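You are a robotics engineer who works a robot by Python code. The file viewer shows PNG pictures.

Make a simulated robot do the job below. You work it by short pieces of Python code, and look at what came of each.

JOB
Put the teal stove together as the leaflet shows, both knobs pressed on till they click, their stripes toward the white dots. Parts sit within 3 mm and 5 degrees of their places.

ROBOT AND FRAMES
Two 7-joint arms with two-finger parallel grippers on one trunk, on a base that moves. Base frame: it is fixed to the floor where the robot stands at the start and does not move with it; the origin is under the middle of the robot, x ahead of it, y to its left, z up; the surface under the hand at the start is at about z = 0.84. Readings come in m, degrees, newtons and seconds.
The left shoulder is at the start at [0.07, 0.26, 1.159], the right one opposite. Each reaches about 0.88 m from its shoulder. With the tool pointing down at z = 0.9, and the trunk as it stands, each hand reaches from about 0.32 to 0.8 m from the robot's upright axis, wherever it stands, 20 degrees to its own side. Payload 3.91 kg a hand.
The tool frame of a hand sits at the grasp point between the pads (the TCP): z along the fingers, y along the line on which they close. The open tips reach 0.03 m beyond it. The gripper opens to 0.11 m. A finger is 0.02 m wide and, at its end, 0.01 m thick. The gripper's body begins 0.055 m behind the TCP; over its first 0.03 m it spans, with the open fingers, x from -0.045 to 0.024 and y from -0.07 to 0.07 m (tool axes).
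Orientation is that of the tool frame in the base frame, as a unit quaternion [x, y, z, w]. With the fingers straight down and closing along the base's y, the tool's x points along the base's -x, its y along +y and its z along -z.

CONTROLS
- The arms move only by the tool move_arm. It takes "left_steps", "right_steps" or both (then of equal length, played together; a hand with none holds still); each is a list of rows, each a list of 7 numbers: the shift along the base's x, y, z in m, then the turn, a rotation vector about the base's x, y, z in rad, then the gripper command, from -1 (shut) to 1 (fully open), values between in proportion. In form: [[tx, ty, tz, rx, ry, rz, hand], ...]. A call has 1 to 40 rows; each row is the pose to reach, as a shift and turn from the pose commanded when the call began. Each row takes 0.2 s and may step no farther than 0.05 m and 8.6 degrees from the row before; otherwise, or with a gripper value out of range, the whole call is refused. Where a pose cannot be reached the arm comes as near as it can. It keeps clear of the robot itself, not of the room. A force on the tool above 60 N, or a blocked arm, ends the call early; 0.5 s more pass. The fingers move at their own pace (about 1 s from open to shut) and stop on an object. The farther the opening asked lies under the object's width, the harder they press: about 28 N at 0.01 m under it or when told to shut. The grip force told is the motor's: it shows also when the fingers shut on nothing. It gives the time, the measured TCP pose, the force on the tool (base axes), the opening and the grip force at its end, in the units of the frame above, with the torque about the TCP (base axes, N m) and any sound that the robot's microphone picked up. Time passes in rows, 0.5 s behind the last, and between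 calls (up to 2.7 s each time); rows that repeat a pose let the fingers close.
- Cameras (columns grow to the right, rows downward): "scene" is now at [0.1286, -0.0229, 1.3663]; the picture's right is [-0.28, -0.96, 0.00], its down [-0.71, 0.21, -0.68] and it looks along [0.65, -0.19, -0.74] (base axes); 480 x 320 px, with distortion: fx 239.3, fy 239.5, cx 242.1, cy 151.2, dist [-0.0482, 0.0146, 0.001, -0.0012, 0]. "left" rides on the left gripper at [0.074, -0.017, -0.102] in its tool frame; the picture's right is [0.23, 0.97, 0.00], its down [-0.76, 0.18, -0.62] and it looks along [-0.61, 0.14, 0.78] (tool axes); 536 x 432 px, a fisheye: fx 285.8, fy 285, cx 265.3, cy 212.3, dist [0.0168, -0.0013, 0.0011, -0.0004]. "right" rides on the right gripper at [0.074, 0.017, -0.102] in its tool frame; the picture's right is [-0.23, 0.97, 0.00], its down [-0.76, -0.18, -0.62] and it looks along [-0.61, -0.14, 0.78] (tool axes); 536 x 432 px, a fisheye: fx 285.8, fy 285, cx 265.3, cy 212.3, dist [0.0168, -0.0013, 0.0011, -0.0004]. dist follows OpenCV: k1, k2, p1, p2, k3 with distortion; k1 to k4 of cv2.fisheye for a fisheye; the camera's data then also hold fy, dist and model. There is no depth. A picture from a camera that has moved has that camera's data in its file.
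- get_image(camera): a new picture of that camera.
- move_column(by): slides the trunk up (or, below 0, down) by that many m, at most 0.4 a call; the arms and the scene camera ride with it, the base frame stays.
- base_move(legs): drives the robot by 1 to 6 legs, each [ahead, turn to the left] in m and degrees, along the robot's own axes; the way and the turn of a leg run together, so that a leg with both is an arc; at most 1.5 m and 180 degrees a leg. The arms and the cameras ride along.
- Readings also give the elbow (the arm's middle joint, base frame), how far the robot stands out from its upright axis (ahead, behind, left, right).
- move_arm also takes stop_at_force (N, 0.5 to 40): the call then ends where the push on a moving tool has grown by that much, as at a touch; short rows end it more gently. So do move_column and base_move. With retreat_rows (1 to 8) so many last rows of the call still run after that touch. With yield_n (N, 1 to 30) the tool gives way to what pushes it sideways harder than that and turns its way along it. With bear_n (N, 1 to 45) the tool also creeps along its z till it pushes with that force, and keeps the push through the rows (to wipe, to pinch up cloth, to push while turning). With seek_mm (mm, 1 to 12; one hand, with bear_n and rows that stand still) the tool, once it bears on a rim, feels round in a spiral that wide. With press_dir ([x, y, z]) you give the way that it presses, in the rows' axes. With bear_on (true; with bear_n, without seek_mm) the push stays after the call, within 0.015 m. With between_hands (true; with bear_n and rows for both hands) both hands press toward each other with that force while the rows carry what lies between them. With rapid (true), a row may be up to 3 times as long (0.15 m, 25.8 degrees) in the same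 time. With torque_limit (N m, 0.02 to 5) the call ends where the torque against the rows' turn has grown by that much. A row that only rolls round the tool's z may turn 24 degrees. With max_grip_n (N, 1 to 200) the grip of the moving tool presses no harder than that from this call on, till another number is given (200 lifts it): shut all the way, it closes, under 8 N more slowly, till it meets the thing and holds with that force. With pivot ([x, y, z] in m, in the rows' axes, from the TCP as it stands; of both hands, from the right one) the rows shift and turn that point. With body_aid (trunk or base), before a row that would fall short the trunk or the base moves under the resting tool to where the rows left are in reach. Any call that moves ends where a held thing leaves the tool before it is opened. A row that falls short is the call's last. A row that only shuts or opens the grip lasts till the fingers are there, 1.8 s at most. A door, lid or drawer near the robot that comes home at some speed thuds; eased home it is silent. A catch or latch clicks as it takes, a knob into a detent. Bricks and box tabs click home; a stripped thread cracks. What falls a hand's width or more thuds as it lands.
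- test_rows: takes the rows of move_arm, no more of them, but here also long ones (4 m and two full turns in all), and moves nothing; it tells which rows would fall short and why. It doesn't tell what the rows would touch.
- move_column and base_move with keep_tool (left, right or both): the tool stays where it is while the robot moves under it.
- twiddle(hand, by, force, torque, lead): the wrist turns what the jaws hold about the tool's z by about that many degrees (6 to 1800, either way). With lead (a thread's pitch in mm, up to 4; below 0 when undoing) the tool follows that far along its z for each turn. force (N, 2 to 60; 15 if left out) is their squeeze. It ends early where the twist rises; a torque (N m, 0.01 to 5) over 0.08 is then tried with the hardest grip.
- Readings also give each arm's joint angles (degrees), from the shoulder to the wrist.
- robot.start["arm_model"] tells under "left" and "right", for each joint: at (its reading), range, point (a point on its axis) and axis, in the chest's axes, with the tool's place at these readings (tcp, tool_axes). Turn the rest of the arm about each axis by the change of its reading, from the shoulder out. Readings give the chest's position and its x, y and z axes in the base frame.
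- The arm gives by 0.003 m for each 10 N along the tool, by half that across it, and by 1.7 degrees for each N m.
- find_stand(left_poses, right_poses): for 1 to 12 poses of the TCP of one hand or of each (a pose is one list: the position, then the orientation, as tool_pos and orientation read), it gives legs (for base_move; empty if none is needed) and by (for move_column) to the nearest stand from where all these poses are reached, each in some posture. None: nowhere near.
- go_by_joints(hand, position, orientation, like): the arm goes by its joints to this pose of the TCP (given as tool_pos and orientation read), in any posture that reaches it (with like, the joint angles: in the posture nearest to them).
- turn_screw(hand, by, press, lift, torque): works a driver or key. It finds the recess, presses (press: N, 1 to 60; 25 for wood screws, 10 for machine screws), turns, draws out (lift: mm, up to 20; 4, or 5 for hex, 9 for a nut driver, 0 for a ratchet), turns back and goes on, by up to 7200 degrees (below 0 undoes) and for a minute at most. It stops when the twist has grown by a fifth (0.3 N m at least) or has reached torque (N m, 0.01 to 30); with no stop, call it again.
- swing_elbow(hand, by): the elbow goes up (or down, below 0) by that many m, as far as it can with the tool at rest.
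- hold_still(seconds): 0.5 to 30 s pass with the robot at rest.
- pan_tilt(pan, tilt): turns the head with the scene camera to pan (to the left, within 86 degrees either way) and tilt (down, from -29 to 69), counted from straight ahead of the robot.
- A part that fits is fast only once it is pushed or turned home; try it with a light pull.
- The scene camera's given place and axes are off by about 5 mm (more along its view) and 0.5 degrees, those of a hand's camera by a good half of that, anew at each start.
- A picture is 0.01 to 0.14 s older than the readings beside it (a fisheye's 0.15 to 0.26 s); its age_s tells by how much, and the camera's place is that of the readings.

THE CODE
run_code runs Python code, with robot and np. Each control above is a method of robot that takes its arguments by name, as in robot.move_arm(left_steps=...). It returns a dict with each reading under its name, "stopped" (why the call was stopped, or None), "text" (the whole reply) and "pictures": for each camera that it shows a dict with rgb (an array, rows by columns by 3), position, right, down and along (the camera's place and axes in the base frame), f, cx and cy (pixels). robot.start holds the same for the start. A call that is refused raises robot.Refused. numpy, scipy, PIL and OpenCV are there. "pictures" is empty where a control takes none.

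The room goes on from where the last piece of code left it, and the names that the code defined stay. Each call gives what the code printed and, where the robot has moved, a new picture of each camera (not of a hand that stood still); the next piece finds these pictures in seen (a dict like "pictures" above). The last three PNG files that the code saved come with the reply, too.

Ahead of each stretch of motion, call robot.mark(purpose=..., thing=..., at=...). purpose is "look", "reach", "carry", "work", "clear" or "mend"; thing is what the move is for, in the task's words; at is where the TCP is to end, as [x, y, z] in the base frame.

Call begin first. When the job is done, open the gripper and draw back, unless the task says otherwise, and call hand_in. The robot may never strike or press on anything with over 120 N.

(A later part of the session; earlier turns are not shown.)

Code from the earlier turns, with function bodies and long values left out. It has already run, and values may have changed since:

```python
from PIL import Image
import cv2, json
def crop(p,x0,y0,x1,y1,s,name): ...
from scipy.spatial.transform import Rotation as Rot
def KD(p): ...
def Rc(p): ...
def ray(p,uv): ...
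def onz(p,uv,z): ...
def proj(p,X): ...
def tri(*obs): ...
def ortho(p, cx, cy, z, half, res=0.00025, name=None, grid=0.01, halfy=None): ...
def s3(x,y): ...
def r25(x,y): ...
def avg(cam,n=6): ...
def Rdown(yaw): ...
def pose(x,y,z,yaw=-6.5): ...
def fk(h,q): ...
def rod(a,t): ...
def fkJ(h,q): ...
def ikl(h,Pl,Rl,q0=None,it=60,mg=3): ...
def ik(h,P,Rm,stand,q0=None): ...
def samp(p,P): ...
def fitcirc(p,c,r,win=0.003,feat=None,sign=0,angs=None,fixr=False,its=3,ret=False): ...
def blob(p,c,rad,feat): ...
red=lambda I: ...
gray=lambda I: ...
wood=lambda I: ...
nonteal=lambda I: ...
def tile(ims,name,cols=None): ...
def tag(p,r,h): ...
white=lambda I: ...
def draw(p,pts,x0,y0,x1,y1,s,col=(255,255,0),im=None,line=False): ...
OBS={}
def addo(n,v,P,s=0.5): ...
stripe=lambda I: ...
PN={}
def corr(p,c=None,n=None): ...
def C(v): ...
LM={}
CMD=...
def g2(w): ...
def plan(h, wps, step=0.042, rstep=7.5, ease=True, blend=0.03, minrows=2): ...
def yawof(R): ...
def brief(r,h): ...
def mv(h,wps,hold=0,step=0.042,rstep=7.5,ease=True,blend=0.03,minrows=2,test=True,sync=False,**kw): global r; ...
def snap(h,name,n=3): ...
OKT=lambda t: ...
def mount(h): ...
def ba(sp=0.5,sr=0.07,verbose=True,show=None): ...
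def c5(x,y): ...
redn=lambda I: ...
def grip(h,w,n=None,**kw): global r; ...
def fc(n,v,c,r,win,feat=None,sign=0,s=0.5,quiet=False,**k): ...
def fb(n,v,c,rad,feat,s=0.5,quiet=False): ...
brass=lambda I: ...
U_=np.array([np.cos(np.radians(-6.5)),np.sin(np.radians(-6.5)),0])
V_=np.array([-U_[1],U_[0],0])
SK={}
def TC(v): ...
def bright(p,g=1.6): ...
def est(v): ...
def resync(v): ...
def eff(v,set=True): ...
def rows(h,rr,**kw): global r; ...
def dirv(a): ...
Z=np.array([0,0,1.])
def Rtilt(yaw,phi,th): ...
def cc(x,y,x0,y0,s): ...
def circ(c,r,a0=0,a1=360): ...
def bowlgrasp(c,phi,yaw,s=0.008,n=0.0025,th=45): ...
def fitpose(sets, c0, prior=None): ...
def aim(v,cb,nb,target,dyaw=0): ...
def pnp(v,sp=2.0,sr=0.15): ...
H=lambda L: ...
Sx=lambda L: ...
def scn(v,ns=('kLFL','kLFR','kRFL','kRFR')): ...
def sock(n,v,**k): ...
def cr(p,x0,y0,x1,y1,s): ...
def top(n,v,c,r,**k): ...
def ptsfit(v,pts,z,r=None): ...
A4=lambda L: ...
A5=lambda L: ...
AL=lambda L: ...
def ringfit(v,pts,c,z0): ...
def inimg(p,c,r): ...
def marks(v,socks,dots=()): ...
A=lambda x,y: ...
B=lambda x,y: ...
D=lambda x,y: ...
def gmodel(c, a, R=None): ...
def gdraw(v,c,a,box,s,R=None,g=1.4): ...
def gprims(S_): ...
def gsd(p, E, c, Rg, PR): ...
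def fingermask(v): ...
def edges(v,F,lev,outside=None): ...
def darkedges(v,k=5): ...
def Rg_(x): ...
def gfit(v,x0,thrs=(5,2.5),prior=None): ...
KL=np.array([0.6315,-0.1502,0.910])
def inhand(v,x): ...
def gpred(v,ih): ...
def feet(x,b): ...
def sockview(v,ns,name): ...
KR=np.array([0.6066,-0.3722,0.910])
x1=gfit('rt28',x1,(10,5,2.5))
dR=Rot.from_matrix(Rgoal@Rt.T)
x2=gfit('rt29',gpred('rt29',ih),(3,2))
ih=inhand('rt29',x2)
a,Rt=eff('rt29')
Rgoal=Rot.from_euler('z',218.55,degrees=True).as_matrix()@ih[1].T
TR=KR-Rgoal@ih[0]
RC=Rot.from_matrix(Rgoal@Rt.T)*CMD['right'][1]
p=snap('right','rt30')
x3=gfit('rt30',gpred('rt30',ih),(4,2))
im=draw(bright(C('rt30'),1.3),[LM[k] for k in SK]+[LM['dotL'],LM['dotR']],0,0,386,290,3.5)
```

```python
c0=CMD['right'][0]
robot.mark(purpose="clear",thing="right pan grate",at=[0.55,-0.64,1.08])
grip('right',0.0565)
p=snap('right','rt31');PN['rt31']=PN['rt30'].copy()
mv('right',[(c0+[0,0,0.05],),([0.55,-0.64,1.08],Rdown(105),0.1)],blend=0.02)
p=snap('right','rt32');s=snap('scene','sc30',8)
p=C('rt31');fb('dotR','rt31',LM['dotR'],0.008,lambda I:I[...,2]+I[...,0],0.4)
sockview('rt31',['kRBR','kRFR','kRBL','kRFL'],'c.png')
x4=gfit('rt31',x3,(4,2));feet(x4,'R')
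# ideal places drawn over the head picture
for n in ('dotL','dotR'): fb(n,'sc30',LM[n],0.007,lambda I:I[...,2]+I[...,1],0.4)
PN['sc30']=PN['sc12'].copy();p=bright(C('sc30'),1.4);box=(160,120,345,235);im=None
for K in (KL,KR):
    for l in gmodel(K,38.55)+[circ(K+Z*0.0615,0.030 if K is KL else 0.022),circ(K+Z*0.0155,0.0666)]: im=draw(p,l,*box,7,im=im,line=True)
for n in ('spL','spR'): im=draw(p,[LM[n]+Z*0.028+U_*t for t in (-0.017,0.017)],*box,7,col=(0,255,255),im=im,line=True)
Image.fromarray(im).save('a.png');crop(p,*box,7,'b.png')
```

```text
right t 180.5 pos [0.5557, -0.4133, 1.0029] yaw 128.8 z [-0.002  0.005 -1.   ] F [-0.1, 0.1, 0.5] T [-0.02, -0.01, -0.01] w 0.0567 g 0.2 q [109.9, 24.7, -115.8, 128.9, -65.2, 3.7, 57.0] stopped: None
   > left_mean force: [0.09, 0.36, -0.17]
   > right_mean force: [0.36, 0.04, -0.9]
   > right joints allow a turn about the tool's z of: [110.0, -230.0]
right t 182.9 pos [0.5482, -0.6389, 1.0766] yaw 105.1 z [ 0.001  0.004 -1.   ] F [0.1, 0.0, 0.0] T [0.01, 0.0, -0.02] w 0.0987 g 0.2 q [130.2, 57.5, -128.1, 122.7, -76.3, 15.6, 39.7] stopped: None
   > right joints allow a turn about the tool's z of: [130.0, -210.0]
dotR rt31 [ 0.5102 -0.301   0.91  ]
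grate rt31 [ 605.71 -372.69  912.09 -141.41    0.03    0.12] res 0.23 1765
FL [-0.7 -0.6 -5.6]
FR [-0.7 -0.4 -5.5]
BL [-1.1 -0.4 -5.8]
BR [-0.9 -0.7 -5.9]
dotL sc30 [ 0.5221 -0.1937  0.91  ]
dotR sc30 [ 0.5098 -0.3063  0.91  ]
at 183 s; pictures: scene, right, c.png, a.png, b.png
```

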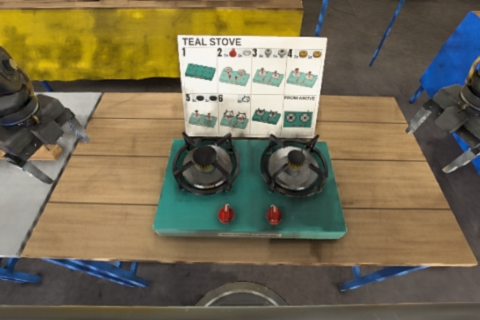

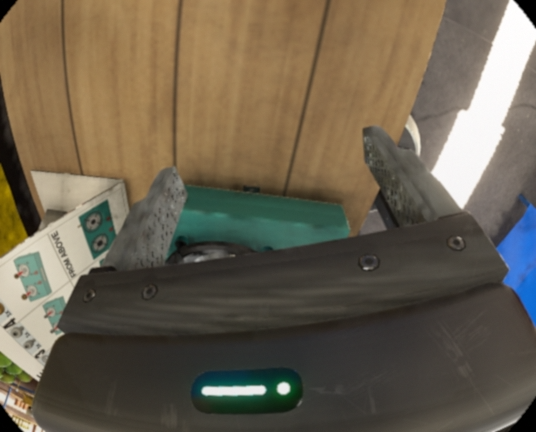

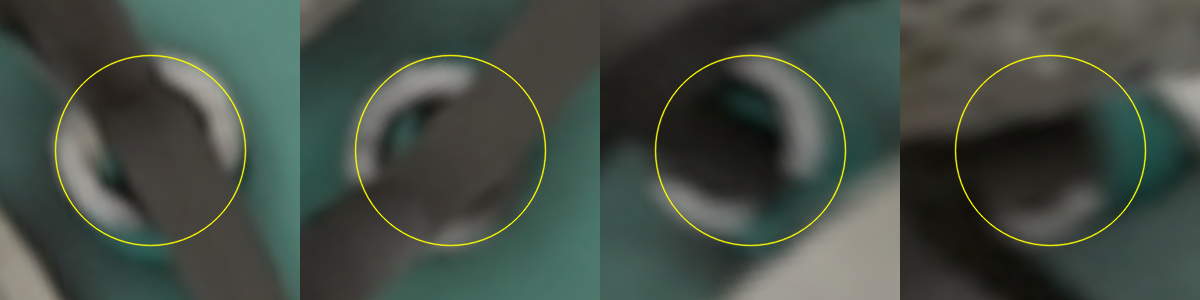

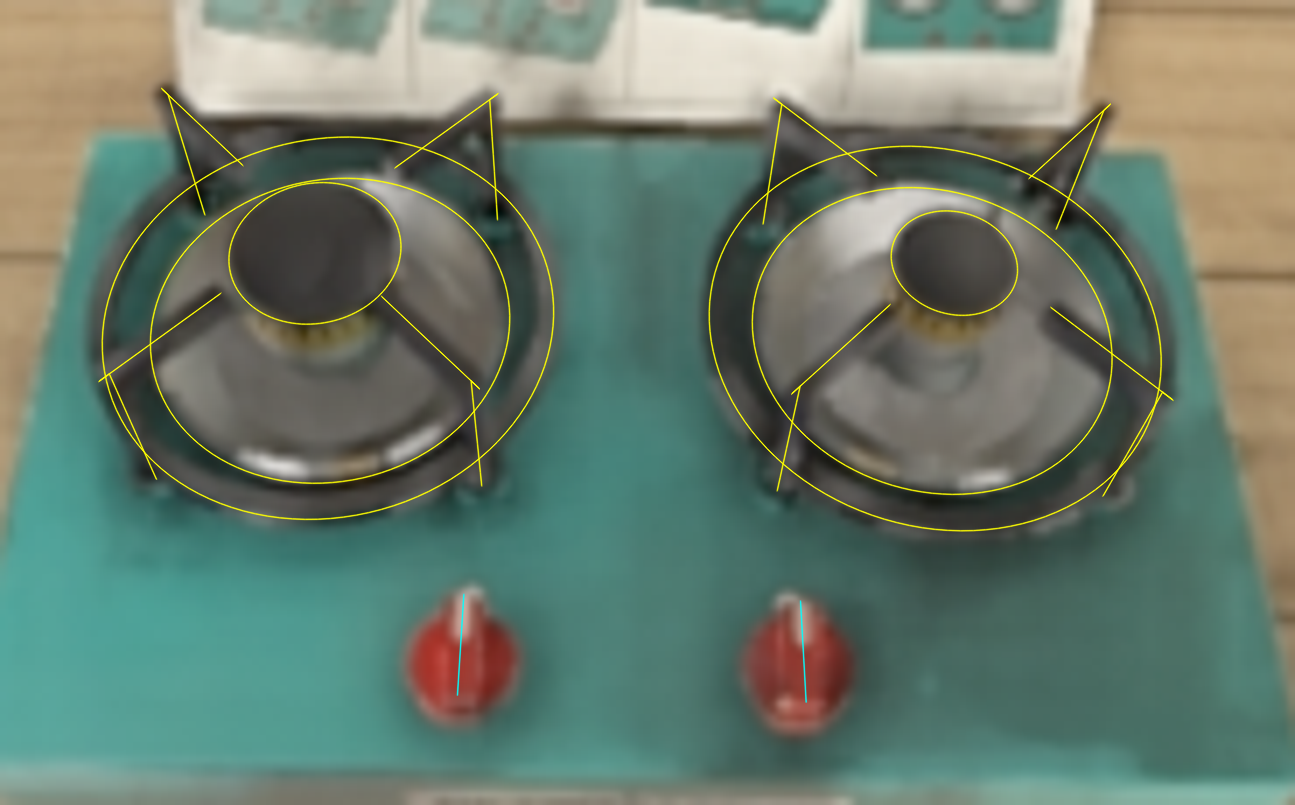

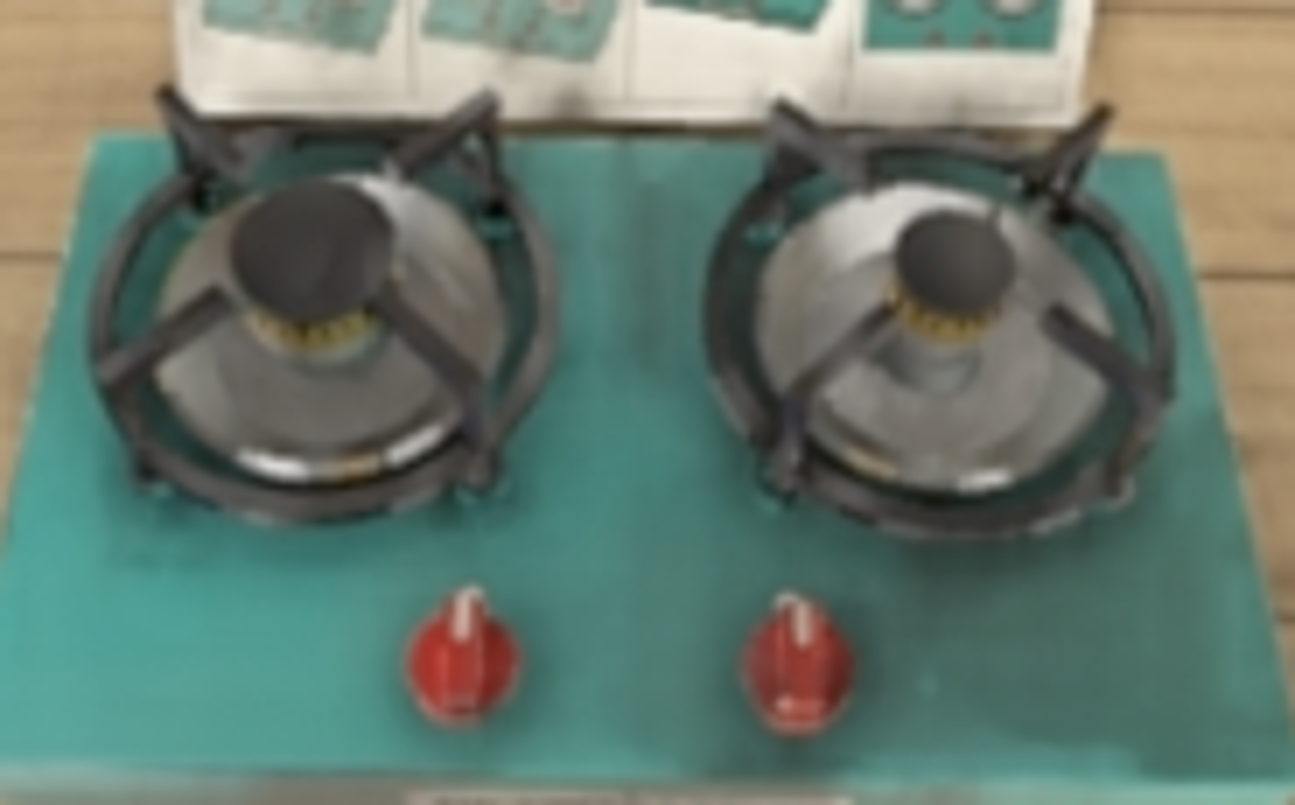

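```python
def stripeang(v,n):
    p=C(v);c=blob(p,LM[n]+Z*0.028+U_*0.009,0.009,lambda I:np.minimum(I[...,0],I[...,2]))
    t=np.linspace(-0.0095,0.0095,61);X,Y=np.meshgrid(t,t,indexing='ij');I=samp(p,c+np.stack([X,Y,0*X],-1));F=np.minimum(I[...,0],I[...,2]);W=np.clip(F-(F.max()+np.median(F))/2,0,None)*(np.hypot(X,Y)<0.0095)
    mx,my=(W*X).sum()/W.sum(),(W*Y).sum()/W.sum();X=X-mx;Y=Y-my
    print(v,n,'stripe angle off the dot line %.1f'%(np.degrees(0.5*np.arctan2(2*(W*X*Y).sum(),(W*(X*X-Y*Y)).sum()))+6.45))
stripeang('rt24','spL');stripeang('rt22','spL');stripeang('lf33','spR');stripeang('lf20','spR')
p=C('rt31')
for n,d in (('kRBR',(0.3,0)),('kRFR',(-0.3,1.2)),('kRBL',(0.5,1.6))): OBS[(n,'rt31')]=(proj(p,LM[n]+np.r_[d,0]/1000),0.5)
pnp('rt31',2,0.25);feet(gfit('rt31',x4,(4,2)),'R')
print('bowl L',fitcirc(C('rt24'),KL+Z*0.0155,0.066,0.003,nonteal,-1,angs=range(-150,45,3)),KL)
print('bowl R',fitcirc(C('lf33'),KR+Z*0.0155,0.066,0.003,nonteal,-1,angs=range(-45,150,3)),KR)
print('cap R',ptsfit('rt30',[cc(*a,0,0,3.5) for a in [(440,600),(455,555),(462,680),(520,728),(590,740),(510,515),(580,510),(650,550)]],0.9715))
```

```text
rt24 spL stripe angle off the dot line -0.6
rt22 spL stripe angle off the dot line -0.7
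code93:5: RuntimeWarning: invalid value encountered in scalar divide
  mx,my=(W*X).sum()/W.sum(),(W*Y).sum()/W.sum();X=X-mx;Y=Y-my
lf33 spR stripe angle off the dot line nan
lf20 spR stripe angle off the dot line -80.8
pnp rt31 [-0.25  0.93  0.13 -0.15 -0.17  0.22] {'dotR': 0.3, 'kRBR': 0.7, 'kRFR': 0.4, 'kRBL': 0.4}
grate rt31 [ 605.67 -373.09  910.38 -141.2    -0.11   -0.09] res 0.23 1769
FL [-1.  -1.2 -7.7]
FR [-0.6 -1.1 -7.4]
BL [-1.3 -0.6 -7.4]
BR [-0.7 -0.9 -7.2]
bowl L (array([ 0.6323, -0.1503,  0.9255]), np.float64(0.06678), np.float64(0.09), 65) [ 0.6315 -0.1502  0.91  ]
bowl R (array([ 0.6071, -0.3732,  0.9255]), np.float64(0.06666), np.float64(0.11), 65) [ 0.6066 -0.3722  0.91  ]
cap R (array([ 0.6073, -0.3713,  0.9715]), np.float64(0.023152597773556813))
at 183 s; pictures: none, as the robot has not moved
```

```python
ims=[]
for v in ('lf33','lf32','lf19'):
    c=LM['spR']+Z*0.028;im=ortho(bright(C(v),1.6),*c,0.025,0.000125,grid=0)
    for o in (-0.004,0.004):
        q=[(int(200-(U_*t+V_*o)[1]/0.000125),int(200-(U_*t+V_*o)[0]/0.000125)) for t in (-0.024,0.024)];cv2.line(im,q[0],q[1],(255,255,0),1,cv2.LINE_AA)
    ims.append(im)
    t=np.linspace(-0.0095,0.0095,61);X,Y=np.meshgrid(t,t*0.45,indexing='ij');F=samp(C(v),c+U_*0.0085+X[...,None]*U_+Y[...,None]*V_)[...,1];W=np.clip(F-(F.max()+np.percentile(F,25))/2,0,None)
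    X=X-(W*X).sum()/W.sum();Y=Y-(W*Y).sum()/W.sum();print(v,np.degrees(0.5*np.arctan2(2*(W*X*Y).sum(),(W*(X*X-Y*Y)).sum())))
tile(ims,'a.png')
```

```text
lf33 0.4052474094803733
lf32 0.4572706857895452
lf19 -0.3585227912615554
at 183 s; pictures: a.png
```

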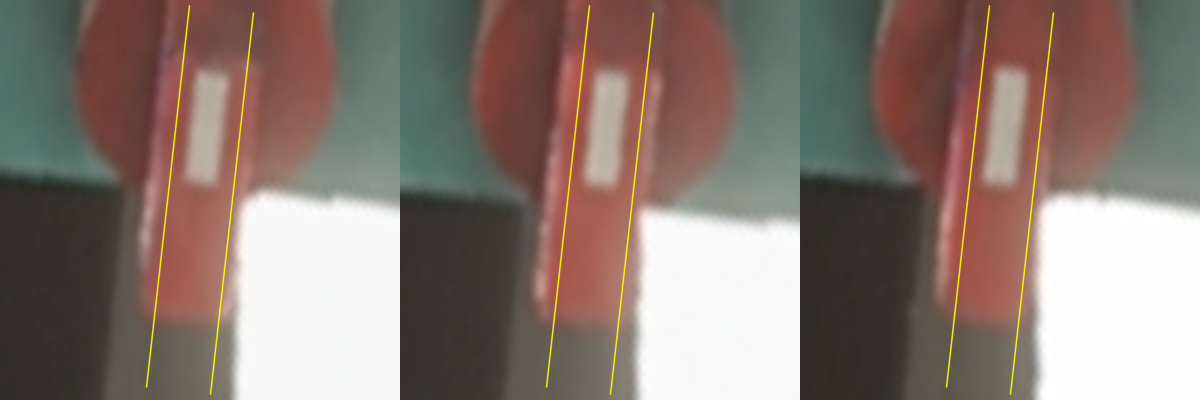

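Request:
hand_in()

```text
Handed in.
```

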